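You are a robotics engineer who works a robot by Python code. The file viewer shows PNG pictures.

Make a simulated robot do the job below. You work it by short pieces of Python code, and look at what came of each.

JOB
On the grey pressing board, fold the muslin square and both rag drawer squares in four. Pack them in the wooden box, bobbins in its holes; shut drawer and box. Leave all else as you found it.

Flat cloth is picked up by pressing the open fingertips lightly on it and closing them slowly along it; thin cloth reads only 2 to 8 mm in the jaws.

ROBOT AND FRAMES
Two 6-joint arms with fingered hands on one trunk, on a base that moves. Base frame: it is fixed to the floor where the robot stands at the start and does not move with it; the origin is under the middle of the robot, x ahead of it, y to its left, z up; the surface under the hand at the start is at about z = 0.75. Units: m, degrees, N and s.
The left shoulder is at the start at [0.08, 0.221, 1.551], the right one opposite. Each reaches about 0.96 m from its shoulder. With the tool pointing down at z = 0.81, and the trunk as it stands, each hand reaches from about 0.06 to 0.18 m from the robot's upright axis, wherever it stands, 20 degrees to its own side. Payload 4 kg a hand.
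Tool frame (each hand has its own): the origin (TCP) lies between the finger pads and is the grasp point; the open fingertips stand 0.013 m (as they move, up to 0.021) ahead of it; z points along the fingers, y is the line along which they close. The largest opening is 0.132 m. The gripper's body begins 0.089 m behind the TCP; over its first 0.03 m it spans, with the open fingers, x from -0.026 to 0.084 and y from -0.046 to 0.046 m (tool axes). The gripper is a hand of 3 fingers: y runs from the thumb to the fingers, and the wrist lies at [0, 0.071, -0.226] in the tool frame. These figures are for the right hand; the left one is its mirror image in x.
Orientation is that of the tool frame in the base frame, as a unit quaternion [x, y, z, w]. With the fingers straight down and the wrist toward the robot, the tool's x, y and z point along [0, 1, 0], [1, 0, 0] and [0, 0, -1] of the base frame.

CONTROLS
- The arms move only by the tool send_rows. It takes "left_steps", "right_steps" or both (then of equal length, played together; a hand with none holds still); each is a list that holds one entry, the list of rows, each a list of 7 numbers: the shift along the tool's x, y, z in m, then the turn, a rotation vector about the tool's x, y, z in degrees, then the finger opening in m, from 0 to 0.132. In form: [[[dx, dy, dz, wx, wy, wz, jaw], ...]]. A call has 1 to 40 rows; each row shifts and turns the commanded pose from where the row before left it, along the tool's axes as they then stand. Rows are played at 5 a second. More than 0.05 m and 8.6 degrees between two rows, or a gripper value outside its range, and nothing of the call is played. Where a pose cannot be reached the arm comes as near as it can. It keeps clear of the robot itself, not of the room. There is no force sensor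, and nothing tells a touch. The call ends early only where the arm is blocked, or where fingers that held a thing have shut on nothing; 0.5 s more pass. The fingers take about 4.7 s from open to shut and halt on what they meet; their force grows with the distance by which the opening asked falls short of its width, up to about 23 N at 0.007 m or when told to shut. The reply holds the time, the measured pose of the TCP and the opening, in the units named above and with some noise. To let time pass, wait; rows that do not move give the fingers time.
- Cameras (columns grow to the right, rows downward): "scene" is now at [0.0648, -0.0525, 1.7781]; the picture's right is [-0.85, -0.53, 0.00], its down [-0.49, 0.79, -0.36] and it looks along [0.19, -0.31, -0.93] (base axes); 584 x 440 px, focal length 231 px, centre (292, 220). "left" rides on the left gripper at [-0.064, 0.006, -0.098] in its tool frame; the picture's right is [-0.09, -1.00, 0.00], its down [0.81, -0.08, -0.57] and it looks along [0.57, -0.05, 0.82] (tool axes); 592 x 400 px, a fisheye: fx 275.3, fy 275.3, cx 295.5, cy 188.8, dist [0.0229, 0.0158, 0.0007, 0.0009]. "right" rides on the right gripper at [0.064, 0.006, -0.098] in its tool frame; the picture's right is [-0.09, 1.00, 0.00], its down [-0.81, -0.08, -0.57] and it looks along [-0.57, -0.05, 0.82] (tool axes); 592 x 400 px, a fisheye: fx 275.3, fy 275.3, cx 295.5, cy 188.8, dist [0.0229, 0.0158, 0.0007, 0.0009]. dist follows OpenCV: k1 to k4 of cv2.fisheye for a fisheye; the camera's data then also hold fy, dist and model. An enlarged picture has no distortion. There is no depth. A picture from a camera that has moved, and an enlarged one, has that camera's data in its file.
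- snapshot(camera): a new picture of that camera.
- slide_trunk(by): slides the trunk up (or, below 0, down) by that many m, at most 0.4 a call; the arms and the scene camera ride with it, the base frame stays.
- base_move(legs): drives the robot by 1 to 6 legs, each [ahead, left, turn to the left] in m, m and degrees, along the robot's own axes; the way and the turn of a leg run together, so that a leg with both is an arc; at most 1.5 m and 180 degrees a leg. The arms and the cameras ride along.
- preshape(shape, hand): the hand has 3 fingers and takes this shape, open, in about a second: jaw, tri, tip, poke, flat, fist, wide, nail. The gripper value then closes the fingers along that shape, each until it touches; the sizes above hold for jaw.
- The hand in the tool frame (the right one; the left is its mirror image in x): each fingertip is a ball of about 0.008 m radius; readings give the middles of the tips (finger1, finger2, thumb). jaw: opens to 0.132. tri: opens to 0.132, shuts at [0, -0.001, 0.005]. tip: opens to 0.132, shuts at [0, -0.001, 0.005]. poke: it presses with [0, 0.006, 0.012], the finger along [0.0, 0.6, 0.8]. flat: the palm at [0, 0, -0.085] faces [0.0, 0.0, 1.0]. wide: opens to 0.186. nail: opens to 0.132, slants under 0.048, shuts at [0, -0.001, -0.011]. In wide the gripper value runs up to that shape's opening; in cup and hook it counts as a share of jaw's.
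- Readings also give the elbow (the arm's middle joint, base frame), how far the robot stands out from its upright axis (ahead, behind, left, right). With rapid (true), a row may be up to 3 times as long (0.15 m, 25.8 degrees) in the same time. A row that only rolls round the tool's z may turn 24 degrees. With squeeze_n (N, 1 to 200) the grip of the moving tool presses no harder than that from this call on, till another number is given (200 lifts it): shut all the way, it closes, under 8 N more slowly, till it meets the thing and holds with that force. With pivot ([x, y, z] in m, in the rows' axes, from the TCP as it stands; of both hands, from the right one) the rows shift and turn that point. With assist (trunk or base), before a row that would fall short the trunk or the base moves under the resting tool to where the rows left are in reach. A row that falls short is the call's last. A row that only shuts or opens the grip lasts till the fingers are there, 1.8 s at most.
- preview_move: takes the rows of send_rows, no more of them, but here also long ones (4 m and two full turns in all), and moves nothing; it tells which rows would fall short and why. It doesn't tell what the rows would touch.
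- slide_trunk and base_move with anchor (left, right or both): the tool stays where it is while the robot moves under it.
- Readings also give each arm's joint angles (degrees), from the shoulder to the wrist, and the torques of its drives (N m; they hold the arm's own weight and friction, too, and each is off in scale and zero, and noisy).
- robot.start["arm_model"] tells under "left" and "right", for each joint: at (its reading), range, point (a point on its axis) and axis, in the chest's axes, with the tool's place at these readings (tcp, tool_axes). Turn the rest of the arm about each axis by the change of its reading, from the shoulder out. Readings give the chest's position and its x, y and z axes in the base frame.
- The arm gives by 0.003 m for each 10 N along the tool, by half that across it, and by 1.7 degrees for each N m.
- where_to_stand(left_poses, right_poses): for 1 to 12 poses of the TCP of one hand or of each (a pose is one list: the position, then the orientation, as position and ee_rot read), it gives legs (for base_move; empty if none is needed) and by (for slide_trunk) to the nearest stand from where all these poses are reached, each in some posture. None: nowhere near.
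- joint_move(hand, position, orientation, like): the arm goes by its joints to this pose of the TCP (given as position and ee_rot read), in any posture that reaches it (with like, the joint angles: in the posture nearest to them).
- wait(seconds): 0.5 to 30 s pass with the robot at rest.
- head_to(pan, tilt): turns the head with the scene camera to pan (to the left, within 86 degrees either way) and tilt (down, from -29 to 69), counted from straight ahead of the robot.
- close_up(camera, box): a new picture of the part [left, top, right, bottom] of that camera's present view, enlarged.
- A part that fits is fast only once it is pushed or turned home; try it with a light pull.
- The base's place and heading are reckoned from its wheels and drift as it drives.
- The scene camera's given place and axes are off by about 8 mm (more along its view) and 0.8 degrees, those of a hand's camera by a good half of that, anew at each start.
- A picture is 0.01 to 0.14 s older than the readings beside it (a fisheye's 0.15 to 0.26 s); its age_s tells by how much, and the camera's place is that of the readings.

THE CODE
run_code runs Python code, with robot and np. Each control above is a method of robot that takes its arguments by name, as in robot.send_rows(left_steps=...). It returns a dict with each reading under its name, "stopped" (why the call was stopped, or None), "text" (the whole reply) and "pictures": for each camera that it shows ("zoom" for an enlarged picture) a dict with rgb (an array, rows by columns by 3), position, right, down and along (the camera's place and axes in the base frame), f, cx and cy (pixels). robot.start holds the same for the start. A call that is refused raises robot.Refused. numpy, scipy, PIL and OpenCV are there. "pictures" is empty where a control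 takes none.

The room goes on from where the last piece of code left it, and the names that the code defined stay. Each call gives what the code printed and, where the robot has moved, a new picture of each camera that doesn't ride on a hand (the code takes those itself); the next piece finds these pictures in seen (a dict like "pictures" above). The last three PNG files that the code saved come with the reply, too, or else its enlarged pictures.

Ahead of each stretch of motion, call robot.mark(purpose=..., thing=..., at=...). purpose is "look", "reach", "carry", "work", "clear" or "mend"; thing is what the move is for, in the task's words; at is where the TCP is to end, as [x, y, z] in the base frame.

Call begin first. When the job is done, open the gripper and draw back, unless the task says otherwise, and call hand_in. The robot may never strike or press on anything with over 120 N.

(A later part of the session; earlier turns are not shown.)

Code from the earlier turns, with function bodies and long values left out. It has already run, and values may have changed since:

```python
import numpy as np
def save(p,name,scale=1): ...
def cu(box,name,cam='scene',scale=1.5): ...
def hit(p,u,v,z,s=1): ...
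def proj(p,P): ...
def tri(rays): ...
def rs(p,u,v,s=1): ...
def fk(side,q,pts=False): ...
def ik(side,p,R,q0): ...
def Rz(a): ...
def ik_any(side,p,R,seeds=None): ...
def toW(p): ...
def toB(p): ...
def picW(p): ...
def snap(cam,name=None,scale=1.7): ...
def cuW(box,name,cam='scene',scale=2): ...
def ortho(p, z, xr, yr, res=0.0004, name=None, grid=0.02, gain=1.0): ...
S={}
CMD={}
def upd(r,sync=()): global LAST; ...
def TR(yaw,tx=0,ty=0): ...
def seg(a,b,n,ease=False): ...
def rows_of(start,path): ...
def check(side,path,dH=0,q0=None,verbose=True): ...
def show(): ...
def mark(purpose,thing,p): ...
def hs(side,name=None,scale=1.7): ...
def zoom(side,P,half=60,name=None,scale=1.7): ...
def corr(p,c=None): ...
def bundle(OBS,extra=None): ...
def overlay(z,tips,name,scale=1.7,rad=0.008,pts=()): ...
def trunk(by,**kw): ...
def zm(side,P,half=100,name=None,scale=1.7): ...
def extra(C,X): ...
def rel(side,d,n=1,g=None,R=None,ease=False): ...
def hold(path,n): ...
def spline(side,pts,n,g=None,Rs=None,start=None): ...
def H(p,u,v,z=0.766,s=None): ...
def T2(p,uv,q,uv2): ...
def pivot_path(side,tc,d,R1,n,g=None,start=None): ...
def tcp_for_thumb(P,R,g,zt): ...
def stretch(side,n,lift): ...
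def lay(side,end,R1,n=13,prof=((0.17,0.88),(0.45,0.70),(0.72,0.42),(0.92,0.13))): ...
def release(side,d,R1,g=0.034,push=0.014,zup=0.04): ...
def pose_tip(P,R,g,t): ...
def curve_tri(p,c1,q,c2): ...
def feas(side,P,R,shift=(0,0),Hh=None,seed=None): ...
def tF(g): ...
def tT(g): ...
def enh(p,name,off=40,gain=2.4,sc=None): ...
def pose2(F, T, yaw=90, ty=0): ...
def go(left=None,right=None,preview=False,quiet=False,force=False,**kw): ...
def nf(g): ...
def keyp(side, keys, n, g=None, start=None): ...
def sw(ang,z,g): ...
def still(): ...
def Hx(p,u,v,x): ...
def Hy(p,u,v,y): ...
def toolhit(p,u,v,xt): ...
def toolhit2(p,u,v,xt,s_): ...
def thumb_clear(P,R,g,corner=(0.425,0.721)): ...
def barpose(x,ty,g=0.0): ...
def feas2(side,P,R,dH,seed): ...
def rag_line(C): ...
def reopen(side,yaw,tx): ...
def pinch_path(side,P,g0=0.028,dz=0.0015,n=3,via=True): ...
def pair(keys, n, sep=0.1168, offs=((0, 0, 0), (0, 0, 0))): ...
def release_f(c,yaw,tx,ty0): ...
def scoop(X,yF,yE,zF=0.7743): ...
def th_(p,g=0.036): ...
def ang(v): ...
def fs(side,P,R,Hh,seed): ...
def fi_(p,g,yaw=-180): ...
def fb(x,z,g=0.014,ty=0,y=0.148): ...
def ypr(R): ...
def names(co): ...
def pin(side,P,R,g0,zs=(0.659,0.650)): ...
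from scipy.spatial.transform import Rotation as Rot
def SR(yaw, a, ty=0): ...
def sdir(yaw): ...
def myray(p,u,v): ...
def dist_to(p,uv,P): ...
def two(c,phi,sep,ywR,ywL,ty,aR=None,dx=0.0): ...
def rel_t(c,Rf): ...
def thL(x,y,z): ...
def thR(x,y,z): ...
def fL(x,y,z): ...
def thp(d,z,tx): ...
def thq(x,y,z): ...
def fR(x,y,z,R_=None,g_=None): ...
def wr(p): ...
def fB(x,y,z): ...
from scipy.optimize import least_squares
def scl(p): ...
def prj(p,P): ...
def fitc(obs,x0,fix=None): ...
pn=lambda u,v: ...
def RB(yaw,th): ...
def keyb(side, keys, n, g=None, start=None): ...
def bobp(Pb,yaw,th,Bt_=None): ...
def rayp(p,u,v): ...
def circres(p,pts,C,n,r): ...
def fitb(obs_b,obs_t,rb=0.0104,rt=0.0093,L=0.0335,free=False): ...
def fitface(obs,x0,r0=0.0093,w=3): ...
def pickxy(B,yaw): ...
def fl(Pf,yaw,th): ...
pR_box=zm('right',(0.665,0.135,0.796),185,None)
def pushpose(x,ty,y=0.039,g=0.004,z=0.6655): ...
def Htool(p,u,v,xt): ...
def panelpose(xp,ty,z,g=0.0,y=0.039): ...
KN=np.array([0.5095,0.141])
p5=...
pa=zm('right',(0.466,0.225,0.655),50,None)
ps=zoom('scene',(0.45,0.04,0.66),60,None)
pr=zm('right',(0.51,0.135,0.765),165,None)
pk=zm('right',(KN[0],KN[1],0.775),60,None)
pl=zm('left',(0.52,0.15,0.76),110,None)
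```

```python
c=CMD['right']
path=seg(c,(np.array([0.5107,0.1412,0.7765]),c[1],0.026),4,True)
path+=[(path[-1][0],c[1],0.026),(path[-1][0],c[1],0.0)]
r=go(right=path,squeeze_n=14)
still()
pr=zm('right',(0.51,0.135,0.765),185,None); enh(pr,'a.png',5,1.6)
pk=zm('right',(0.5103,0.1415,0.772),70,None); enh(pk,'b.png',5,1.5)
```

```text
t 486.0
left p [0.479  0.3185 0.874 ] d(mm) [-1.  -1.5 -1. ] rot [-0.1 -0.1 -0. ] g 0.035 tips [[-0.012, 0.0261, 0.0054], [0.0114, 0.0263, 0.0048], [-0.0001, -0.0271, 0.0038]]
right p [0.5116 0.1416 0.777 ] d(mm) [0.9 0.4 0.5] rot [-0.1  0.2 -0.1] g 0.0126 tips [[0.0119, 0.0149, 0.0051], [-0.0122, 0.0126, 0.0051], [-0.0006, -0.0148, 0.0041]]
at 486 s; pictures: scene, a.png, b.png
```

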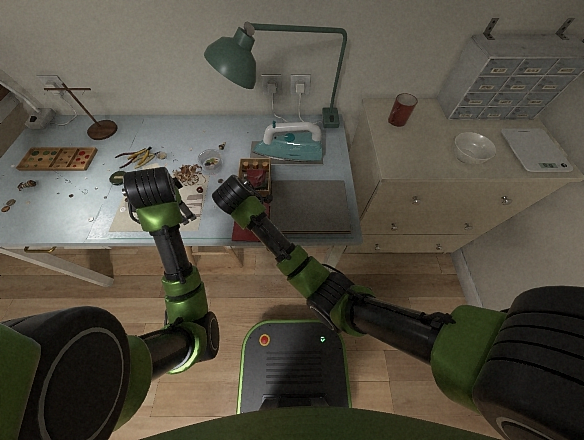

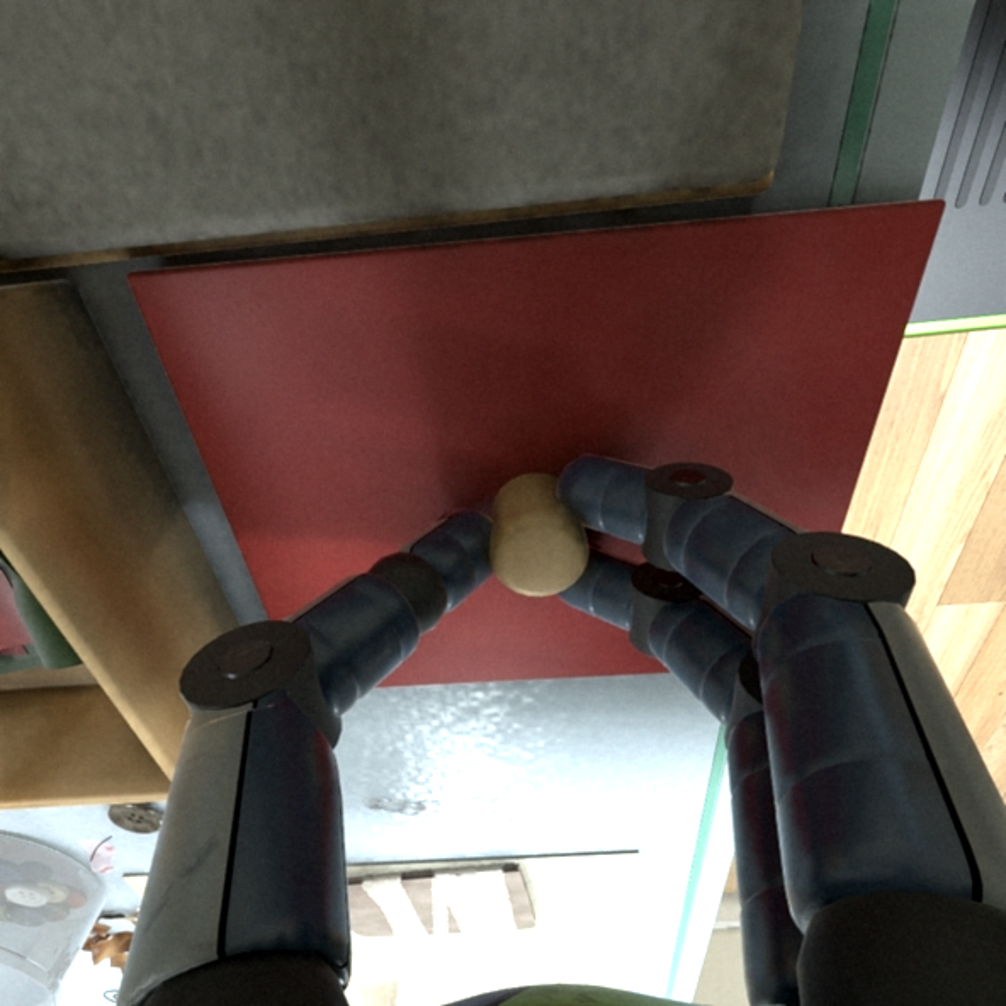

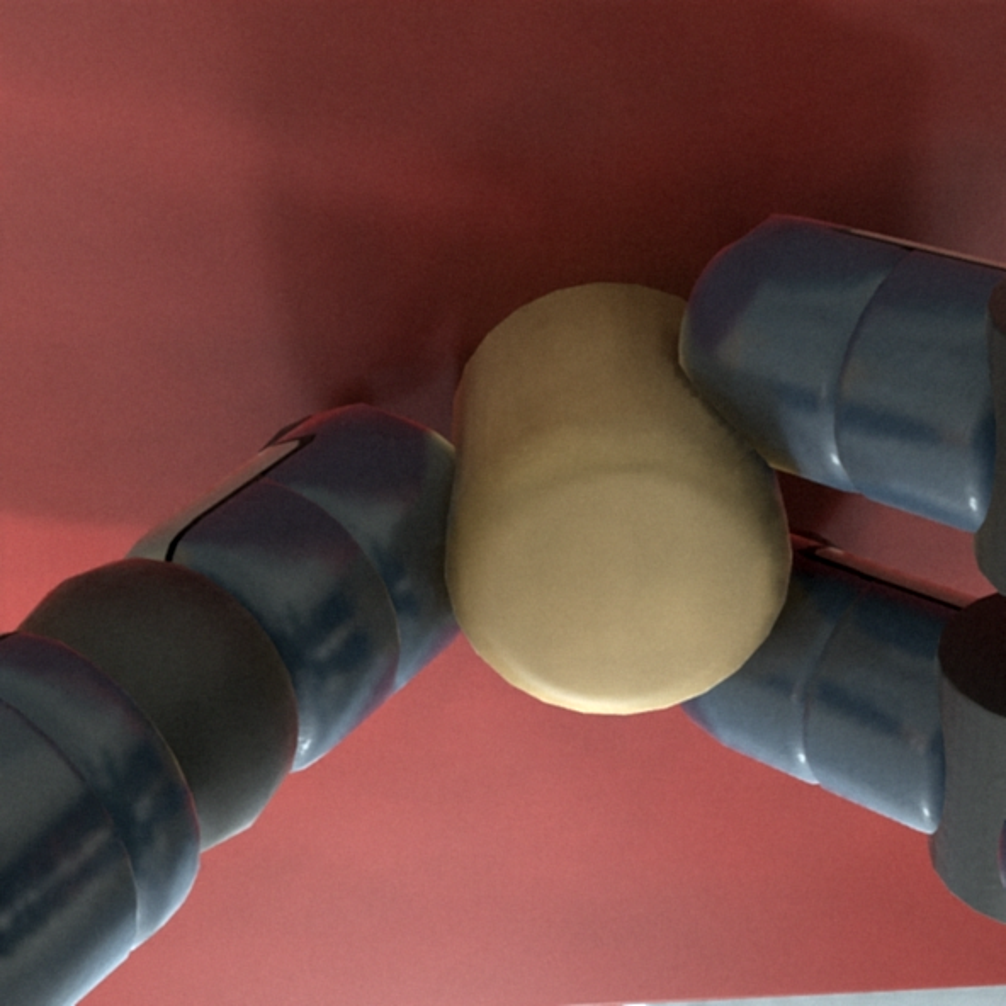

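```python
E=[H(pr,*uv,0.760)[:2] for uv in ((128,275),(945,202),(268,618),(843,530),(380,686),(665,672))]
print(np.round(E,4).tolist(),'yaw',np.degrees(np.arctan2(*(E[0]-E[1])[::-1])).round(2))
kb,_=fitc([(pk,[(455,410),(470,355),(520,308),(600,283),(650,287),(685,300)])],[0.51,0.14,0.76,0.011],{2:0.760}); print(kb)
Rr=S['right']['R']; Pr=S['right']['p']
lid0=[Rr.T@(np.r_[e,0.760]-Pr) for e in E]; print(np.round(lid0,4))
c=CMD['right']; CB=np.array([0.6815,0.1395])
sh=CB-kb[:2]; print(sh)
hov=c[0]+np.array([sh[0],sh[1],0.060])
path=keyb('right',[(None,180,0),(c[0]+[0,0,0.035],180,0),(c[0]+[0.008,0,0.064],180,0),(c[0]+[0.04,sh[1]*0.2,0.076],180,0),(hov+[-0.03,0,0.013],180.2,0),(hov,180.3,0)],15)
check('right',path)
for P,R,g in path: print((P-c[0]).round(4))
mark('carry','box lid',hov-[0,0,0.018])
r=go(right=path)
still()
pr=zm('right',(0.68,0.125,0.81),195,None); enh(pr,'a.png',5,1.6)
pl=zm('left',(0.675,0.138,0.80),85,None); enh(pl,'b.png',5,1.5)
```

```text
[[0.5849, 0.0811], [0.4313, 0.0849], [0.5878, 0.167], [0.4323, 0.1533], [0.5623, 0.197], [0.4738, 0.1994]] yaw -1.42
[0.5096 0.1409 0.76   0.0107]
[[ 0.0603 -0.0734  0.0168]
 [ 0.0569  0.0801  0.0174]
 [-0.0256 -0.0761  0.0166]
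 [-0.0115  0.0793  0.0173]
 [-0.0555 -0.0506  0.0167]
 [-0.0577  0.0379  0.0171]]
[ 0.1719 -0.0014]
right ik err 0.0000 min [ -45.   23.    0.   57.  -27.  -90. -146.] max [ -34.   47.    0.   94.  -22.  -71. -139.] end [ -34.   47.    0.   57.  -22.  -71. -145.]
[0.     0.     0.0092]
[0.     0.     0.0208]
[0.     0.     0.0346]
[0.0026 0.     0.0518]
[ 0.0096 -0.      0.0657]
[ 0.0272 -0.0002  0.074 ]
[ 0.0476 -0.0004  0.076 ]
[ 0.0675 -0.0006  0.0758]
[ 0.0876 -0.0009  0.0754]
[ 0.1069 -0.0012  0.0748]
[ 0.1247 -0.0013  0.074 ]
[ 0.1402 -0.0014  0.0731]
[ 0.1532 -0.0014  0.07  ]
[ 0.1637 -0.0014  0.0646]
[ 0.1719 -0.0014  0.06  ]
t 489.5
left p [0.4792 0.3185 0.8739] d(mm) [-0.8 -1.5 -1.1] rot [-0.1  0.1 -0. ] g 0.035 tips [[-0.012, 0.0261, 0.0054], [0.0114, 0.0263, 0.0048], [-0.0001, -0.0271, 0.0038]]
right p [0.6843 0.1396 0.8363] d(mm) [ 1.7 -0.2 -0.2] rot [-0.1  0.4 -0.4] g 0.0129 tips [[0.0119, 0.0149, 0.0051], [-0.0122, 0.0126, 0.0051], [-0.0001, -0.0133, 0.0031]]
at 490 s; pictures: scene, a.png, b.png
```

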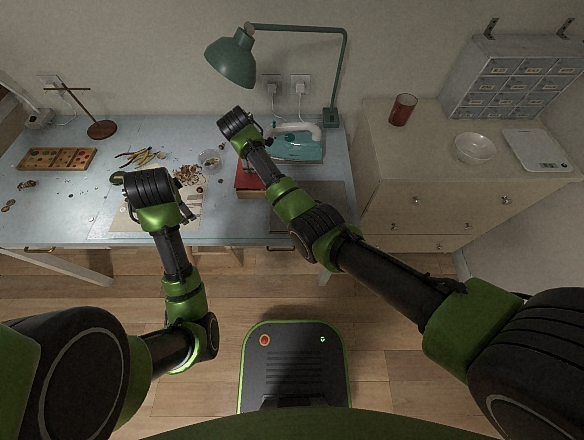

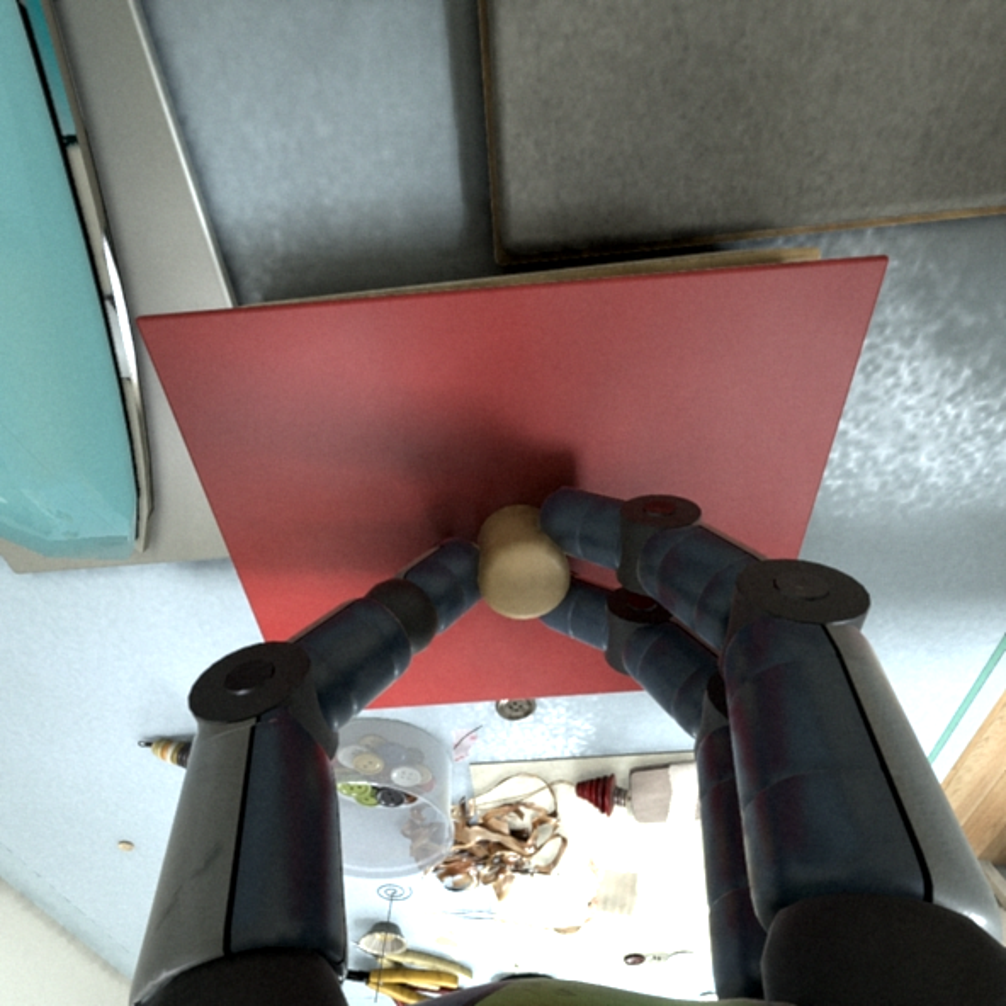

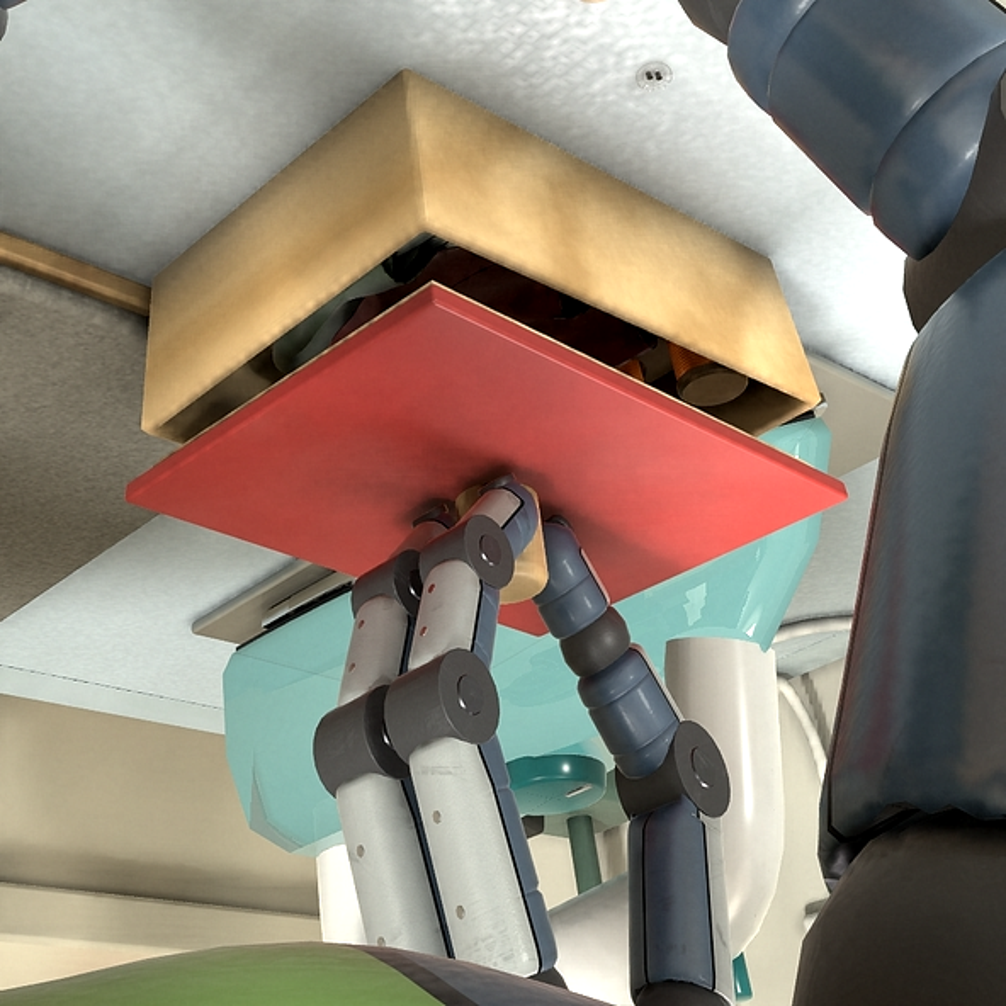

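```python
def corners(v,L,W):
    Rm=Rot.from_euler('zyx',v[3:6],degrees=True).as_matrix()
    return {k:v[:3]+Rm@np.array([sx*L/2,sy*W/2,0]) for k,(sx,sy) in dict(nl=(-1,1),nr=(-1,-1),fl=(1,1),fr=(1,-1)).items()}
def lineres(p,A,B,uv):
    a,b=prj(p,[A,B]); d=(b-a)/np.linalg.norm(b-a); w=np.array(uv)-a; return d[0]*w[1]-d[1]*w[0]
def fitlid(pts,lines,x0):
    def res(v):
        C=corners(v,v[6],v[7]); r=[]
        for p,k,uv in pts: r+=list(prj(p,[C[k]])[0]-uv)
        for p,k1,k2,uv in lines: r.append(lineres(p,C[k1],C[k2],uv))
        return np.array(r)
    o=least_squares(res,x0,x_scale=[.001]*3+[1]*3+[.001]*2); print('lid',o.x[:3].round(4),'yaw,pitch,roll',o.x[3:6].round(2),o.x[6:].round(4),'rms px',np.sqrt(np.mean(o.fun**2)).round(1)); return o.x
vl=fitlid([(pl,'nl',(434,298)),(pl,'nr',(125,499)),(pl,'fl',(849,497)),(pl,'fr',(540,636)),(pr,'fr',(136,319)),(pr,'nr',(888,258))],
  [(pr,'fr','fl',(264,640)),(pr,'nr','nl',(799,557)),(pr,'fl','nl',(372,707)),(pr,'fl','nl',(640,690))],[0.682,0.139,0.82,0,0,0,0.155,0.1165])
def fitbox(pts,x0):
    def res(v):
        r=[]
        for p,k,top,uv in pts:
            C=corners(np.array([v[0],v[1],v[2] if top else v[6],v[3],0,0]),v[4],v[5]); r+=list(prj(p,[C[k]])[0]-uv)
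        return np.array(r)
    o=least_squares(res,x0,x_scale=[.001]*3+[1]+[.001]*3); print('box',o.x.round(4),'rms',np.sqrt(np.mean(o.fun**2)).round(1)); return o.x
vb=fitbox([(pl,'nl',1,(424,220)),(pl,'nr',1,(140,431)),(pl,'fl',1,(822,402)),(pl,'nl',0,(406,68)),(pl,'fl',0,(770,258)),(pl,'nr',0,(150,287)),
           (pR_box,'fr',1,(177,539)),(pR_box,'fl',1,(221,768)),(pR_box,'nr',1,(683,490))],[0.681,0.139,0.797,0,0.155,0.116,0.749])
for top in (1,0):
    C=corners(np.array([vb[0],vb[1],vb[2] if top else vb[6],vb[3],0,0]),vb[4],vb[5]); print(top,prj(pr,[C['nr'],C['fr']]).round(0))
pz=zm('right',(0.61,0.082,0.79),45,None); enh(pz,'a.png',5,1.8)
pz2=zm('left',(0.604,0.197,0.808),25,None); enh(pz2,'b.png',5,1.5)
```

```text
lid [0.6811 0.1383 0.8198] yaw,pitch,roll [-1.63 -2.42  0.86] [0.1544 0.1148] rms px 3.7
box [ 0.6799  0.1398  0.7988 -0.3629  0.1536  0.117   0.7531] rms 1.7
1 [[845. 247.]
 [197. 320.]]
0 [[758. 250.]
 [267. 305.]]
at 490 s; pictures: a.png, b.png
```

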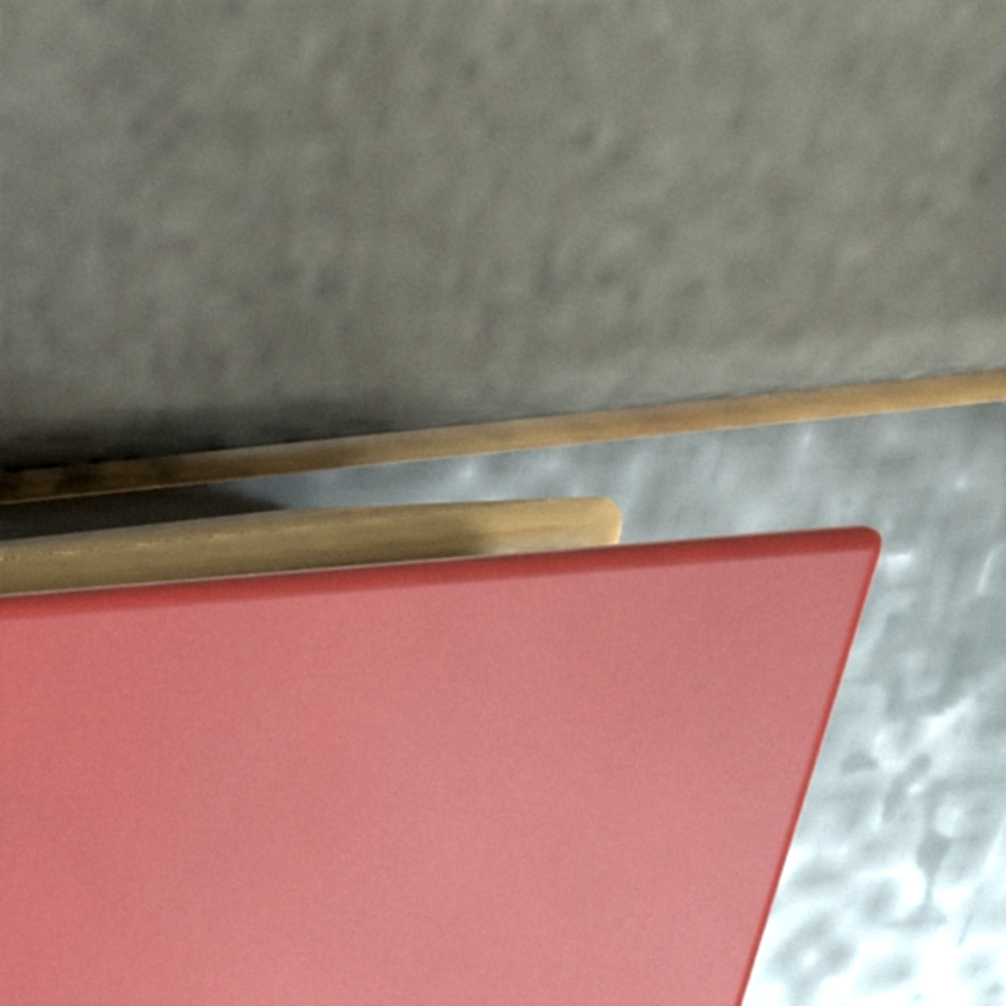

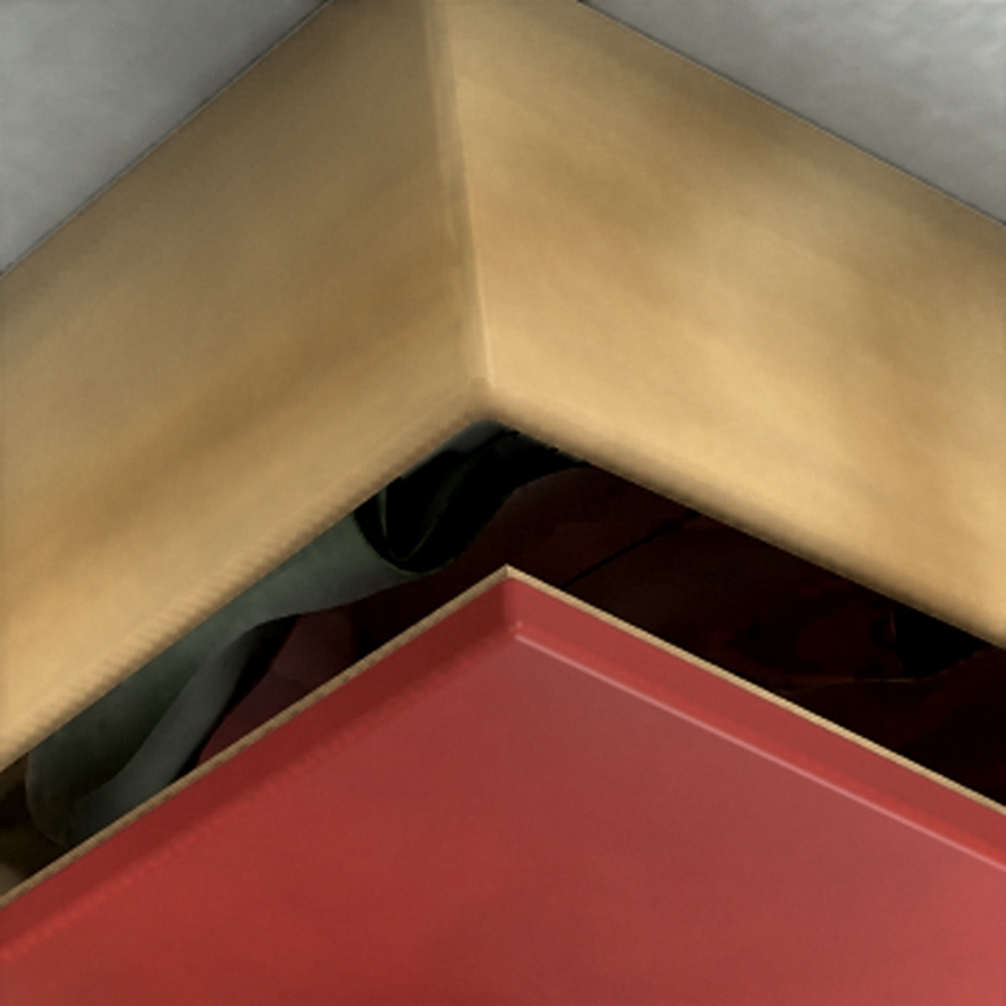

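```python
def fit1(pts,lines,x0,L,W,fix={}):
    def full(v):
        v=v.copy()
        for k,val in fix.items(): v[k]=val
        return v
    def res(v):
        C=corners(full(v),L,W); r=[]
        for p,k,uv in pts: r+=list(prj(p,[C[k]])[0]-uv)
        for p,k1,k2,uv in lines: r.append(lineres(p,C[k1],C[k2],uv))
        return np.array(r)
    o=least_squares(res,np.array(x0,float),x_scale=[.001]*3+[1]*3); v=full(o.x); print(v[:3].round(4),'yaw,pitch,roll',v[3:6].round(2),'rms px',np.sqrt(np.mean(o.fun**2)).round(1)); return v
print('right only, lid')
for L,W in ((0.1537,0.1155),(0.155,0.1165)):
    fit1([(pr,'fr',(136,319)),(pr,'nr',(888,258))],[(pr,'fr','fl',(264,640)),(pr,'nr','nl',(799,557)),(pr,'fl','nl',(372,707)),(pr,'fl','nl',(640,690))],[0.682,0.139,0.82,0,0,0],L,W)
print('left only, lid')
for L,W in ((0.1537,0.1155),(0.155,0.1165),(0.156,0.117)):
    fit1([(pl,'nl',(434,298)),(pl,'nr',(125,499)),(pl,'fl',(849,497)),(pl,'fr',(540,636))],[],[0.682,0.139,0.82,0,0,0],L,W)
print('left only, box')
for L,W in ((0.1537,0.1155),(0.155,0.1165),(0.156,0.117)):
    fit1([(pl,'nl',(424,220)),(pl,'nr',(140,431)),(pl,'fl',(822,402))],[],[0.682,0.139,0.797,0,0,0],L,W,{4:0,5:0})
print('box nr corner, right cam',[H(pr,820,247,z)[:2].round(4) for z in (0.796,0.798)], H(pz,621,497,0.797).round(4))
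print('box foot edge',[H(pr,*uv,0.749)[:2].round(4) for uv in ((250,304),(500,275),(700,253))])
```

```text
right only, lid
[0.6826 0.1388 0.8196] yaw,pitch,roll [-1.83 -1.32  1.01] rms px 1.1
[0.6826 0.1394 0.8186] yaw,pitch,roll [-1.83 -1.32  1.  ] rms px 1.1
left only, lid
[0.6761 0.1416 0.8227] yaw,pitch,roll [-1.51 -2.01  0.95] rms px 0.2
[0.6783 0.1397 0.8214] yaw,pitch,roll [-1.51 -2.01  0.96] rms px 0.2
[0.6796 0.1384 0.8207] yaw,pitch,roll [-1.56 -1.98  0.93] rms px 0.1
left only, box
[0.6791 0.1412 0.7996] yaw,pitch,roll [-0.5  0.   0. ] rms px 0.4
[0.6813 0.1392 0.7981] yaw,pitch,roll [-0.49  0.    0.  ] rms px 0.4
[0.6827 0.1379 0.7972] yaw,pitch,roll [-0.51  0.    0.  ] rms px 0.3
box nr corner, right cam [array([0.6069, 0.0813]), array([0.608 , 0.0812])] [0.6073 0.0813 0.797 ]
box foot edge [array([0.7633, 0.0801]), array([0.681 , 0.0804]), array([0.6186, 0.081 ])]
at 490 s; pictures: none, as the robot has not moved
```

```python
def adj(d,yaw=0,pitch=0,roll=0,piv=None,n=1,g=None):
    c=CMD['right']; Rm=Rot.from_euler('zyx',[yaw,pitch,roll],degrees=True).as_matrix()
    piv=c[0]+c[1]@np.array([0,0.002,0.017]) if piv is None else piv
    return seg(c,(piv+np.array(d)+Rm@(c[0]-piv),Rm@c[1],c[2] if g is None else g),n)
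r=go(right=adj((0.0027,-0.0005,-0.010),1.15,1.7,-1.0,n=3))
still()
pr=zm('right',(0.68,0.125,0.805),195,None); enh(pr,'a.png',5,1.6)
pl=zm('left',(0.675,0.138,0.80),75,None); enh(pl,'b.png',5,1.5)
```

```text
t 490.7
left p [0.4791 0.3185 0.8741] d(mm) [-0.9 -1.5 -0.9] rot [-0.1 -0.1 -0. ] g 0.035 tips [[-0.012, 0.0261, 0.0054], [0.0114, 0.0263, 0.0048], [-0.0001, -0.0271, 0.0038]]
right p [0.6871 0.1389 0.8257] d(mm) [ 1.3 -0.7 -0.7] rot [-0.1  0.4 -0.1] g 0.0132 tips [[0.0119, 0.0149, 0.0051], [-0.0122, 0.0126, 0.0051], [-0.0001, -0.0133, 0.0031]]
at 491 s; pictures: scene, a.png, b.png
```

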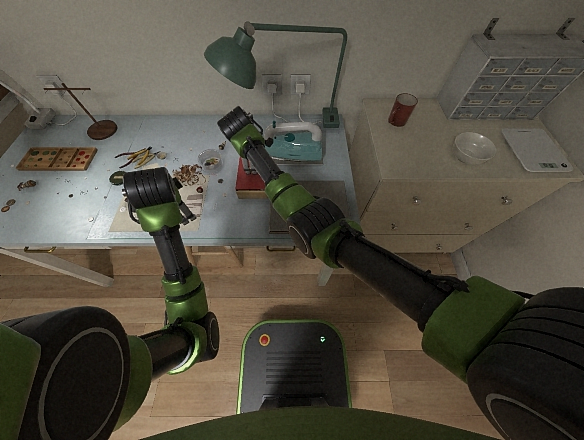

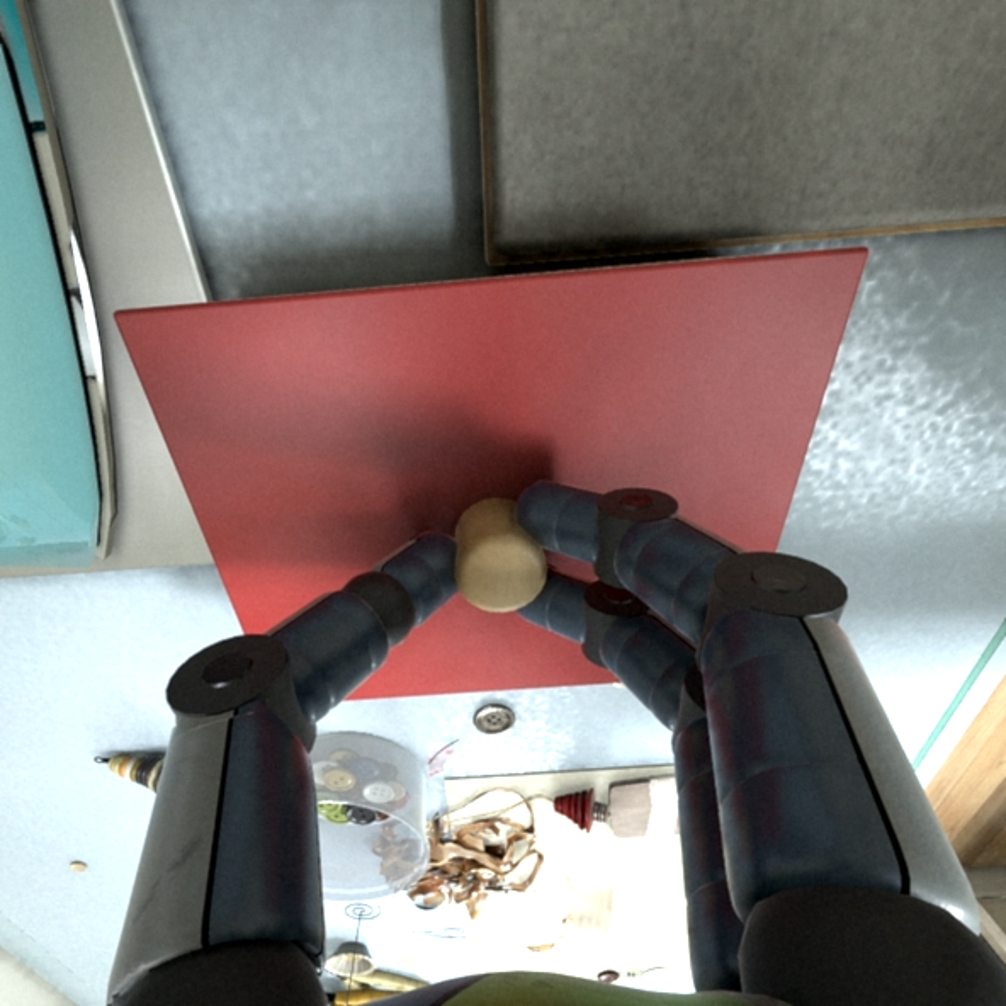

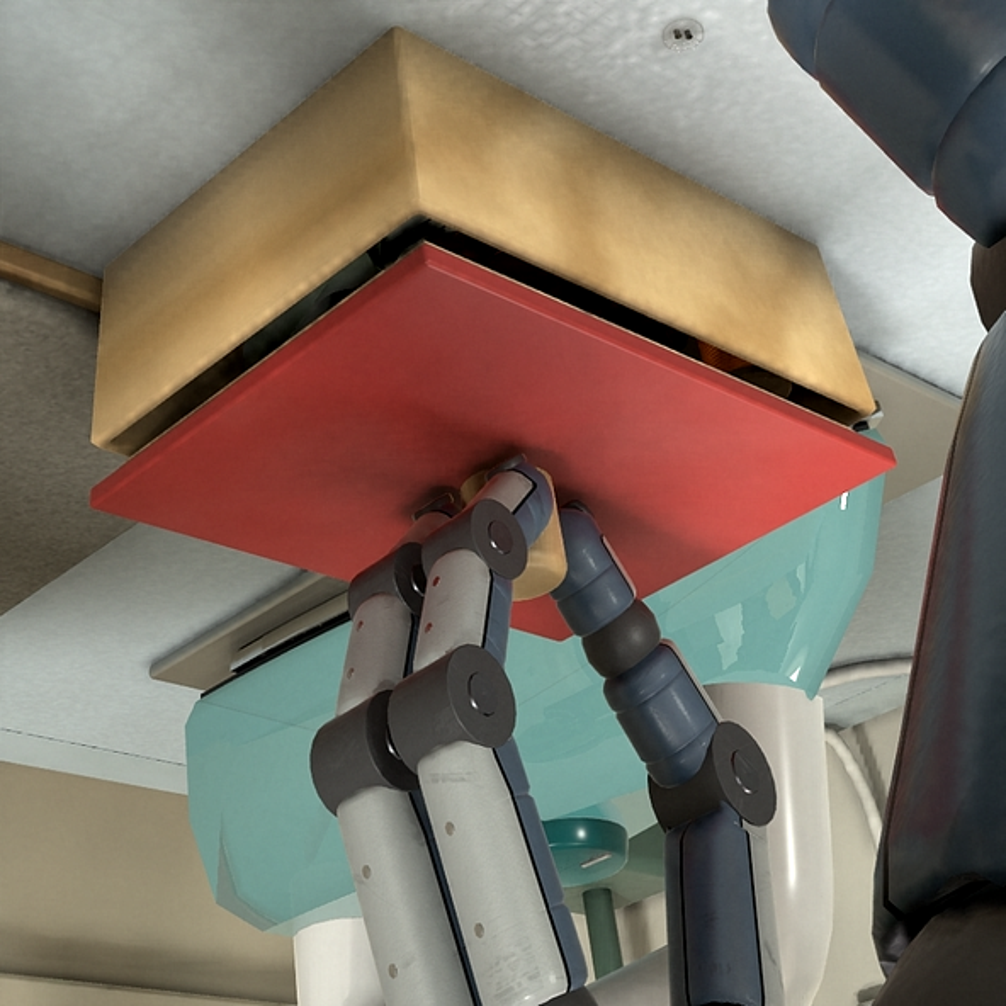

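```python
L,W=0.155,0.1165
a=fit1([(pl,'nl',(427,260)),(pl,'nr',(89,506)),(pl,'fl',(897,464)),(pl,'fr',(560,641))],[],[0.682,0.139,0.81,0,0,0],L,W)
b=fit1([(pl,'nl',(418,203)),(pl,'nr',(90,443)),(pl,'fl',(876,409))],[],[0.682,0.139,0.797,0,0,0],L,W,{4:0,5:0})
print((a-b).round(4))
a2=fit1([(pr,'fr',(113,315)),(pr,'nr',(868,250))],[(pr,'fr','fl',(243,634)),(pr,'nr','nl',(777,550)),(pr,'fl','nl',(348,700)),(pr,'fl','nl',(620,682))],[0.682,0.139,0.81,0,0,0],L,W)
print('box foot edge',[H(pr,*uv,0.749)[:2].round(4) for uv in ((240,300),(480,277),(715,255))])
pz2=zm('left',(0.604,0.197,0.803),25,None); enh(pz2,'b.png',5,1.5)
pz=zm('left',(0.758,0.197,0.803),25,None); enh(pz,'a.png',5,1.5)
pz3=zm('left',(0.604,0.082,0.803),25,None); enh(pz3,'c.png',5,1.5)
```

```text
[0.6828 0.1384 0.8114] yaw,pitch,roll [-0.35 -0.23 -0.53] rms px 0.1
[0.682  0.1384 0.7976] yaw,pitch,roll [-0.46  0.    0.  ] rms px 0.9
[ 0.0008 -0.      0.0139  0.1104 -0.2263 -0.5342]
[0.6848 0.1385 0.8083] yaw,pitch,roll [-0.21  0.48 -0.45] rms px 1.0
box foot edge [array([0.7569, 0.0808]), array([0.6826, 0.0805]), array([0.6114, 0.0803])]
at 491 s; pictures: b.png, a.png, c.png
```

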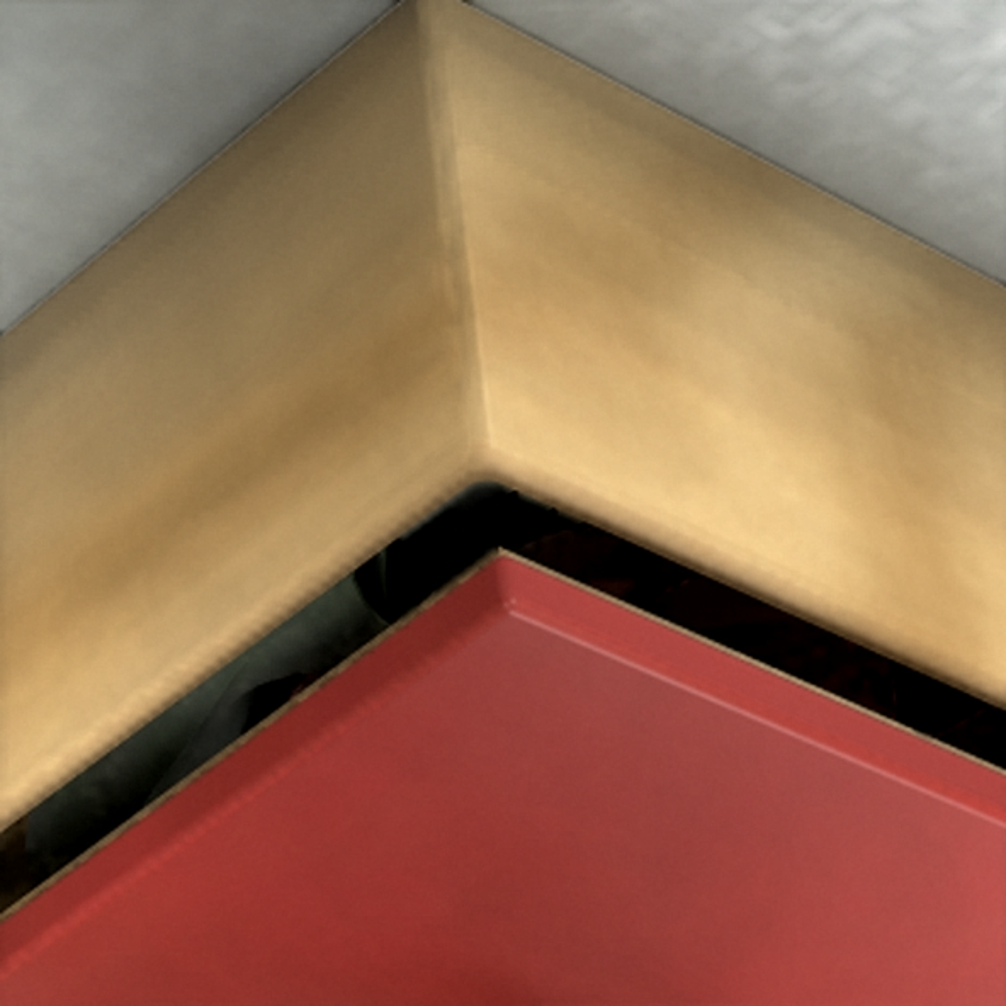

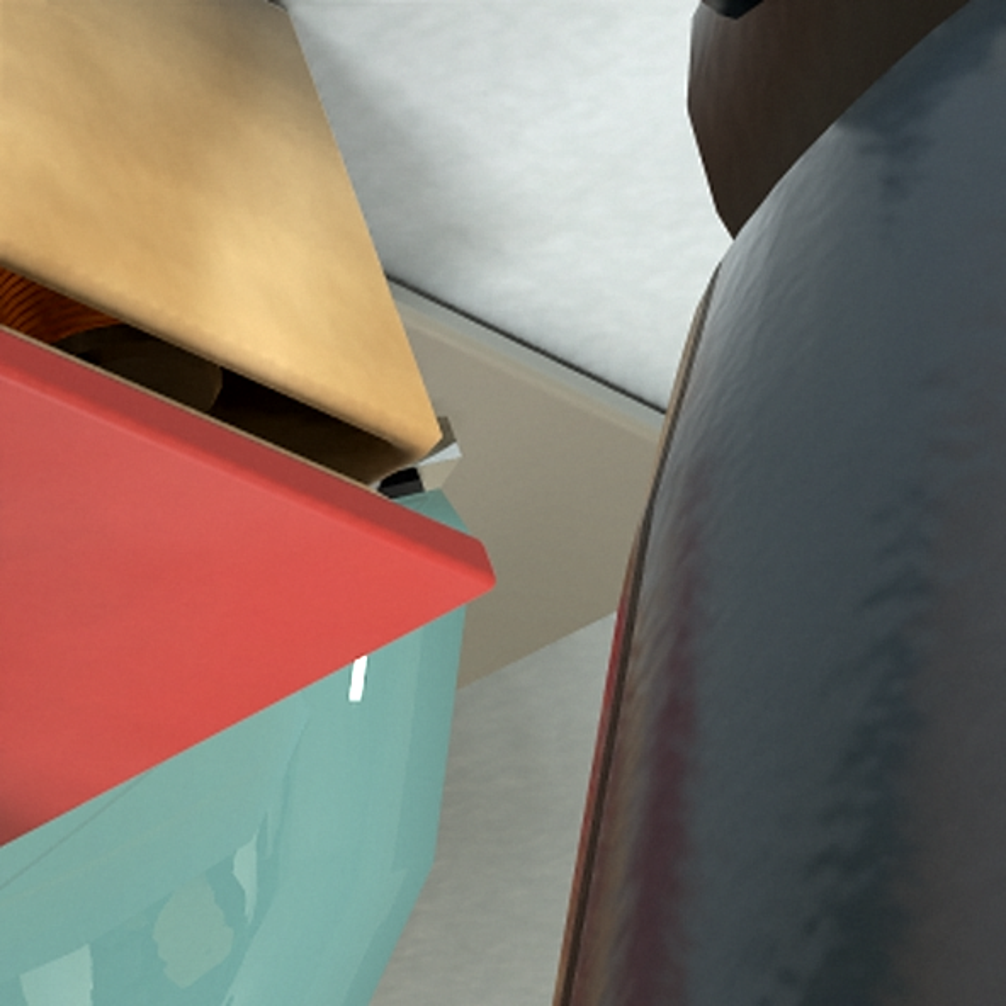

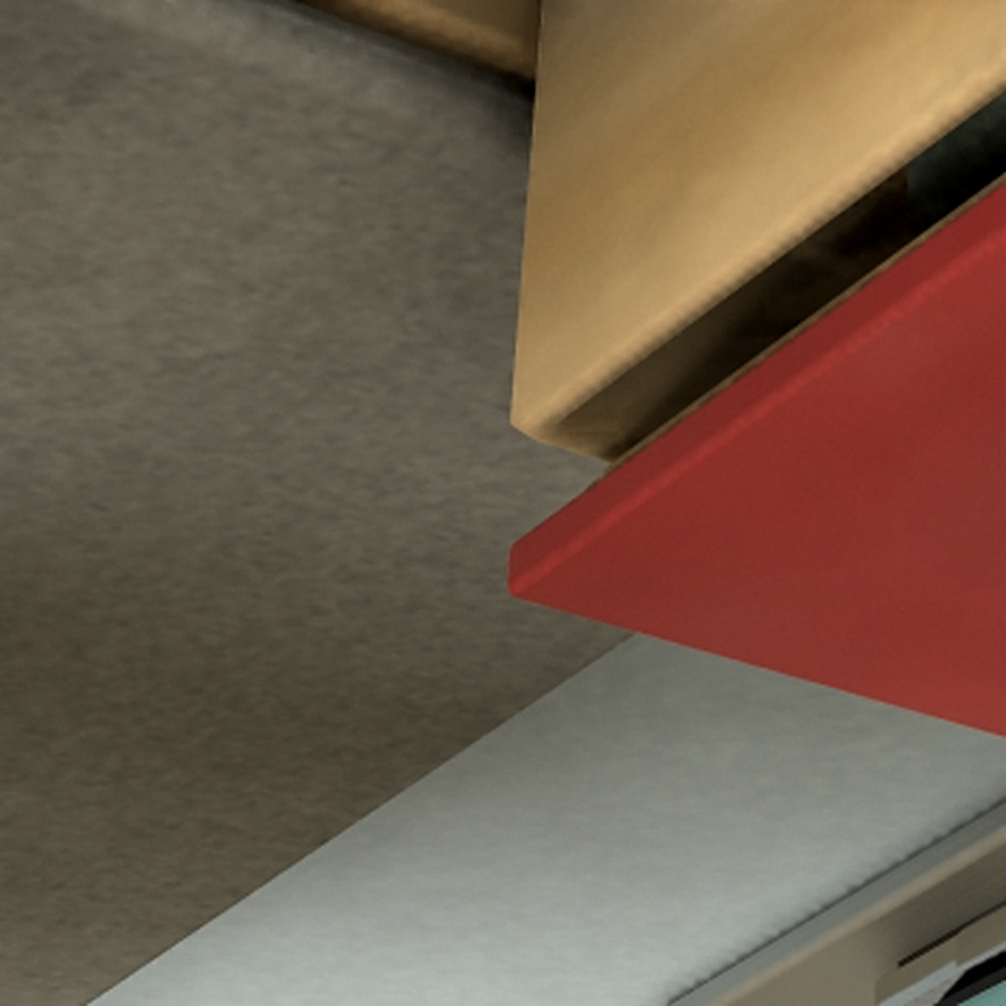

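```python
p6=adj((-0.0006,0.0,-0.0035),0,0,0.4,n=1)
p6+=seg(p6[-1],(p6[-1][0]+[0,0,-0.0058],p6[-1][1],0.0),3)
r=go(right=p6)
still()
pl=zm('left',(0.675,0.138,0.795),75,None); enh(pl,'b.png',5,1.5)
pz2=zm('left',(0.604,0.197,0.80),25,None); enh(pz2,'a.png',5,1.5)
print(r['right_joint torques'])
```

```text
t 491.8
left p [0.4788 0.3185 0.8742] d(mm) [-1.2 -1.5 -0.8] rot [-0.1 -0.1 -0. ] g 0.035 tips [[-0.012, 0.0261, 0.0054], [0.0114, 0.0263, 0.0048], [-0.0001, -0.0271, 0.0038]]
right p [0.6867 0.1397 0.8183] d(mm) [1.5 0.2 1.2] rot [-0.5  0.4 -0.1] g 0.0132 tips [[0.0119, 0.0149, 0.0051], [-0.0122, 0.0126, 0.0051], [-0.0001, -0.0133, 0.0031]]
[0.6, 21.08, 0.06, 6.97, -0.29, 0.48, 0.01]
at 492 s; pictures: scene, b.png, a.png
```

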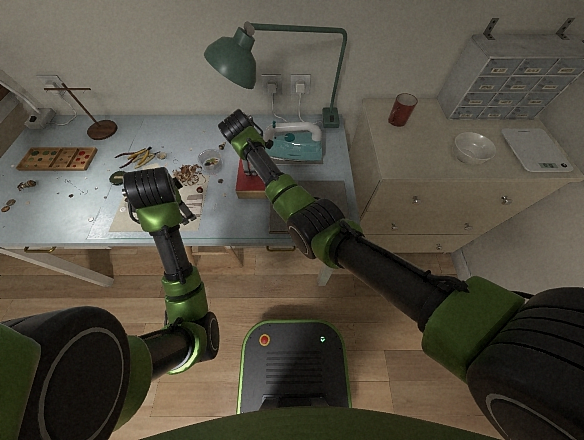

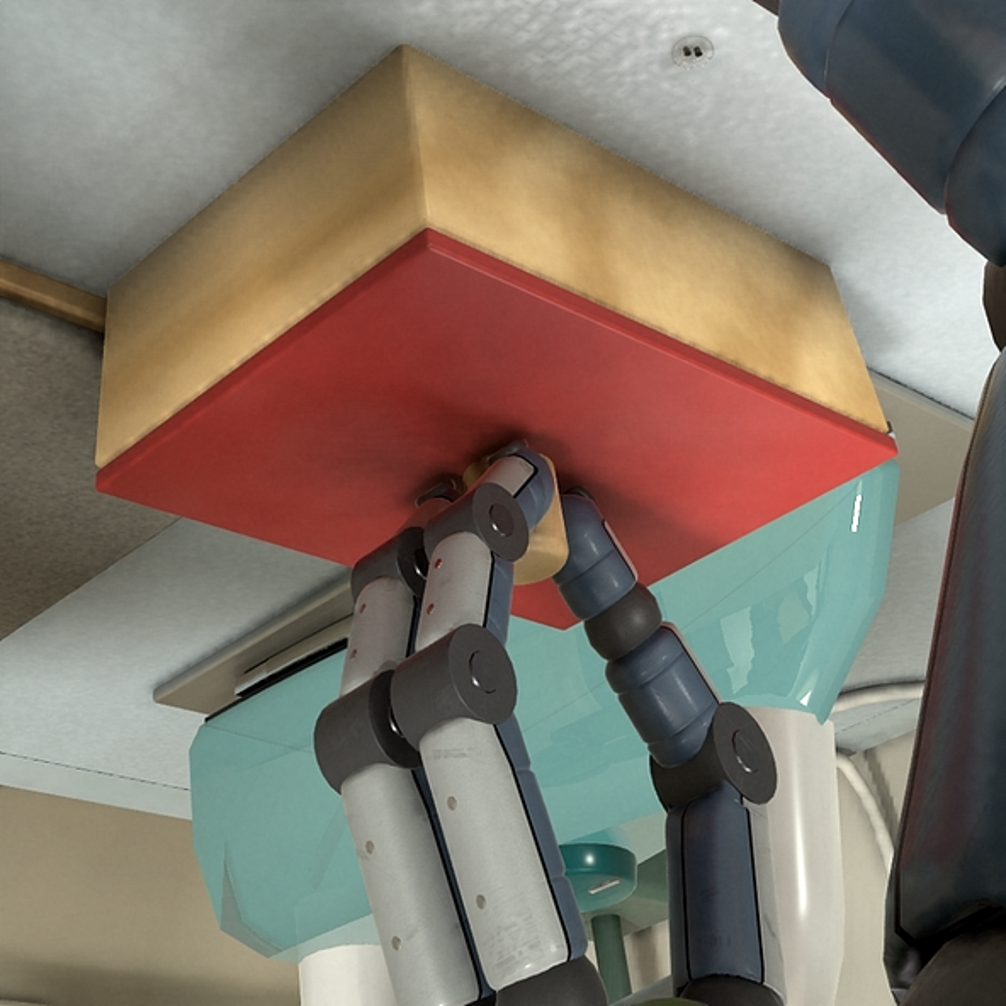

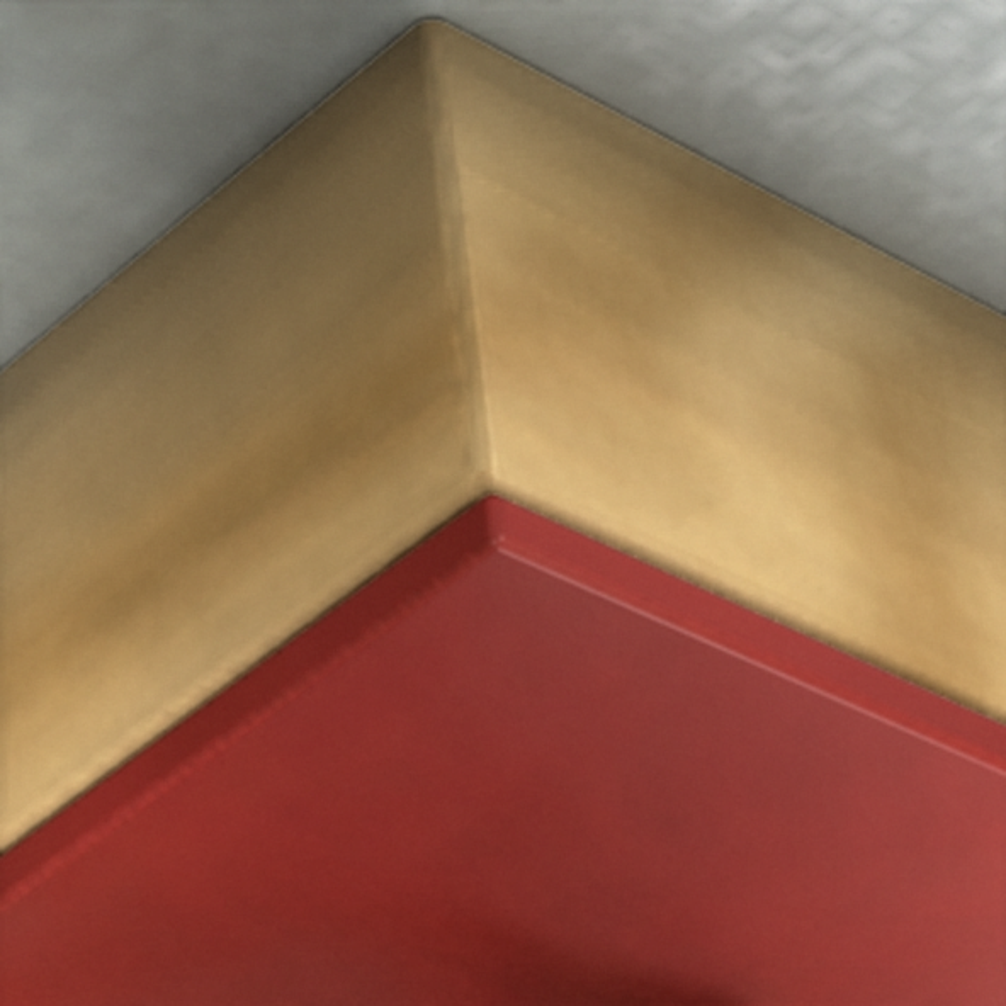

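```python
pz=zm('left',(0.758,0.197,0.80),25,None); enh(pz,'a.png',5,1.5)
pz3=zm('left',(0.604,0.082,0.80),25,None); enh(pz3,'c.png',5,1.5)
pr=zm('right',(0.68,0.125,0.80),195,None); enh(pr,'b.png',5,1.6)
a=fit1([(pl,'nl',(431,248)),(pl,'nr',(95,488)),(pl,'fl',(898,452)),(pl,'fr',(563,629))],[],[0.682,0.139,0.81,0,0,0],L,W)
```

```text
[0.6827 0.1385 0.8032] yaw,pitch,roll [-0.36  0.03  0.26] rms px 1.0
at 492 s; pictures: a.png, c.png, b.png
```

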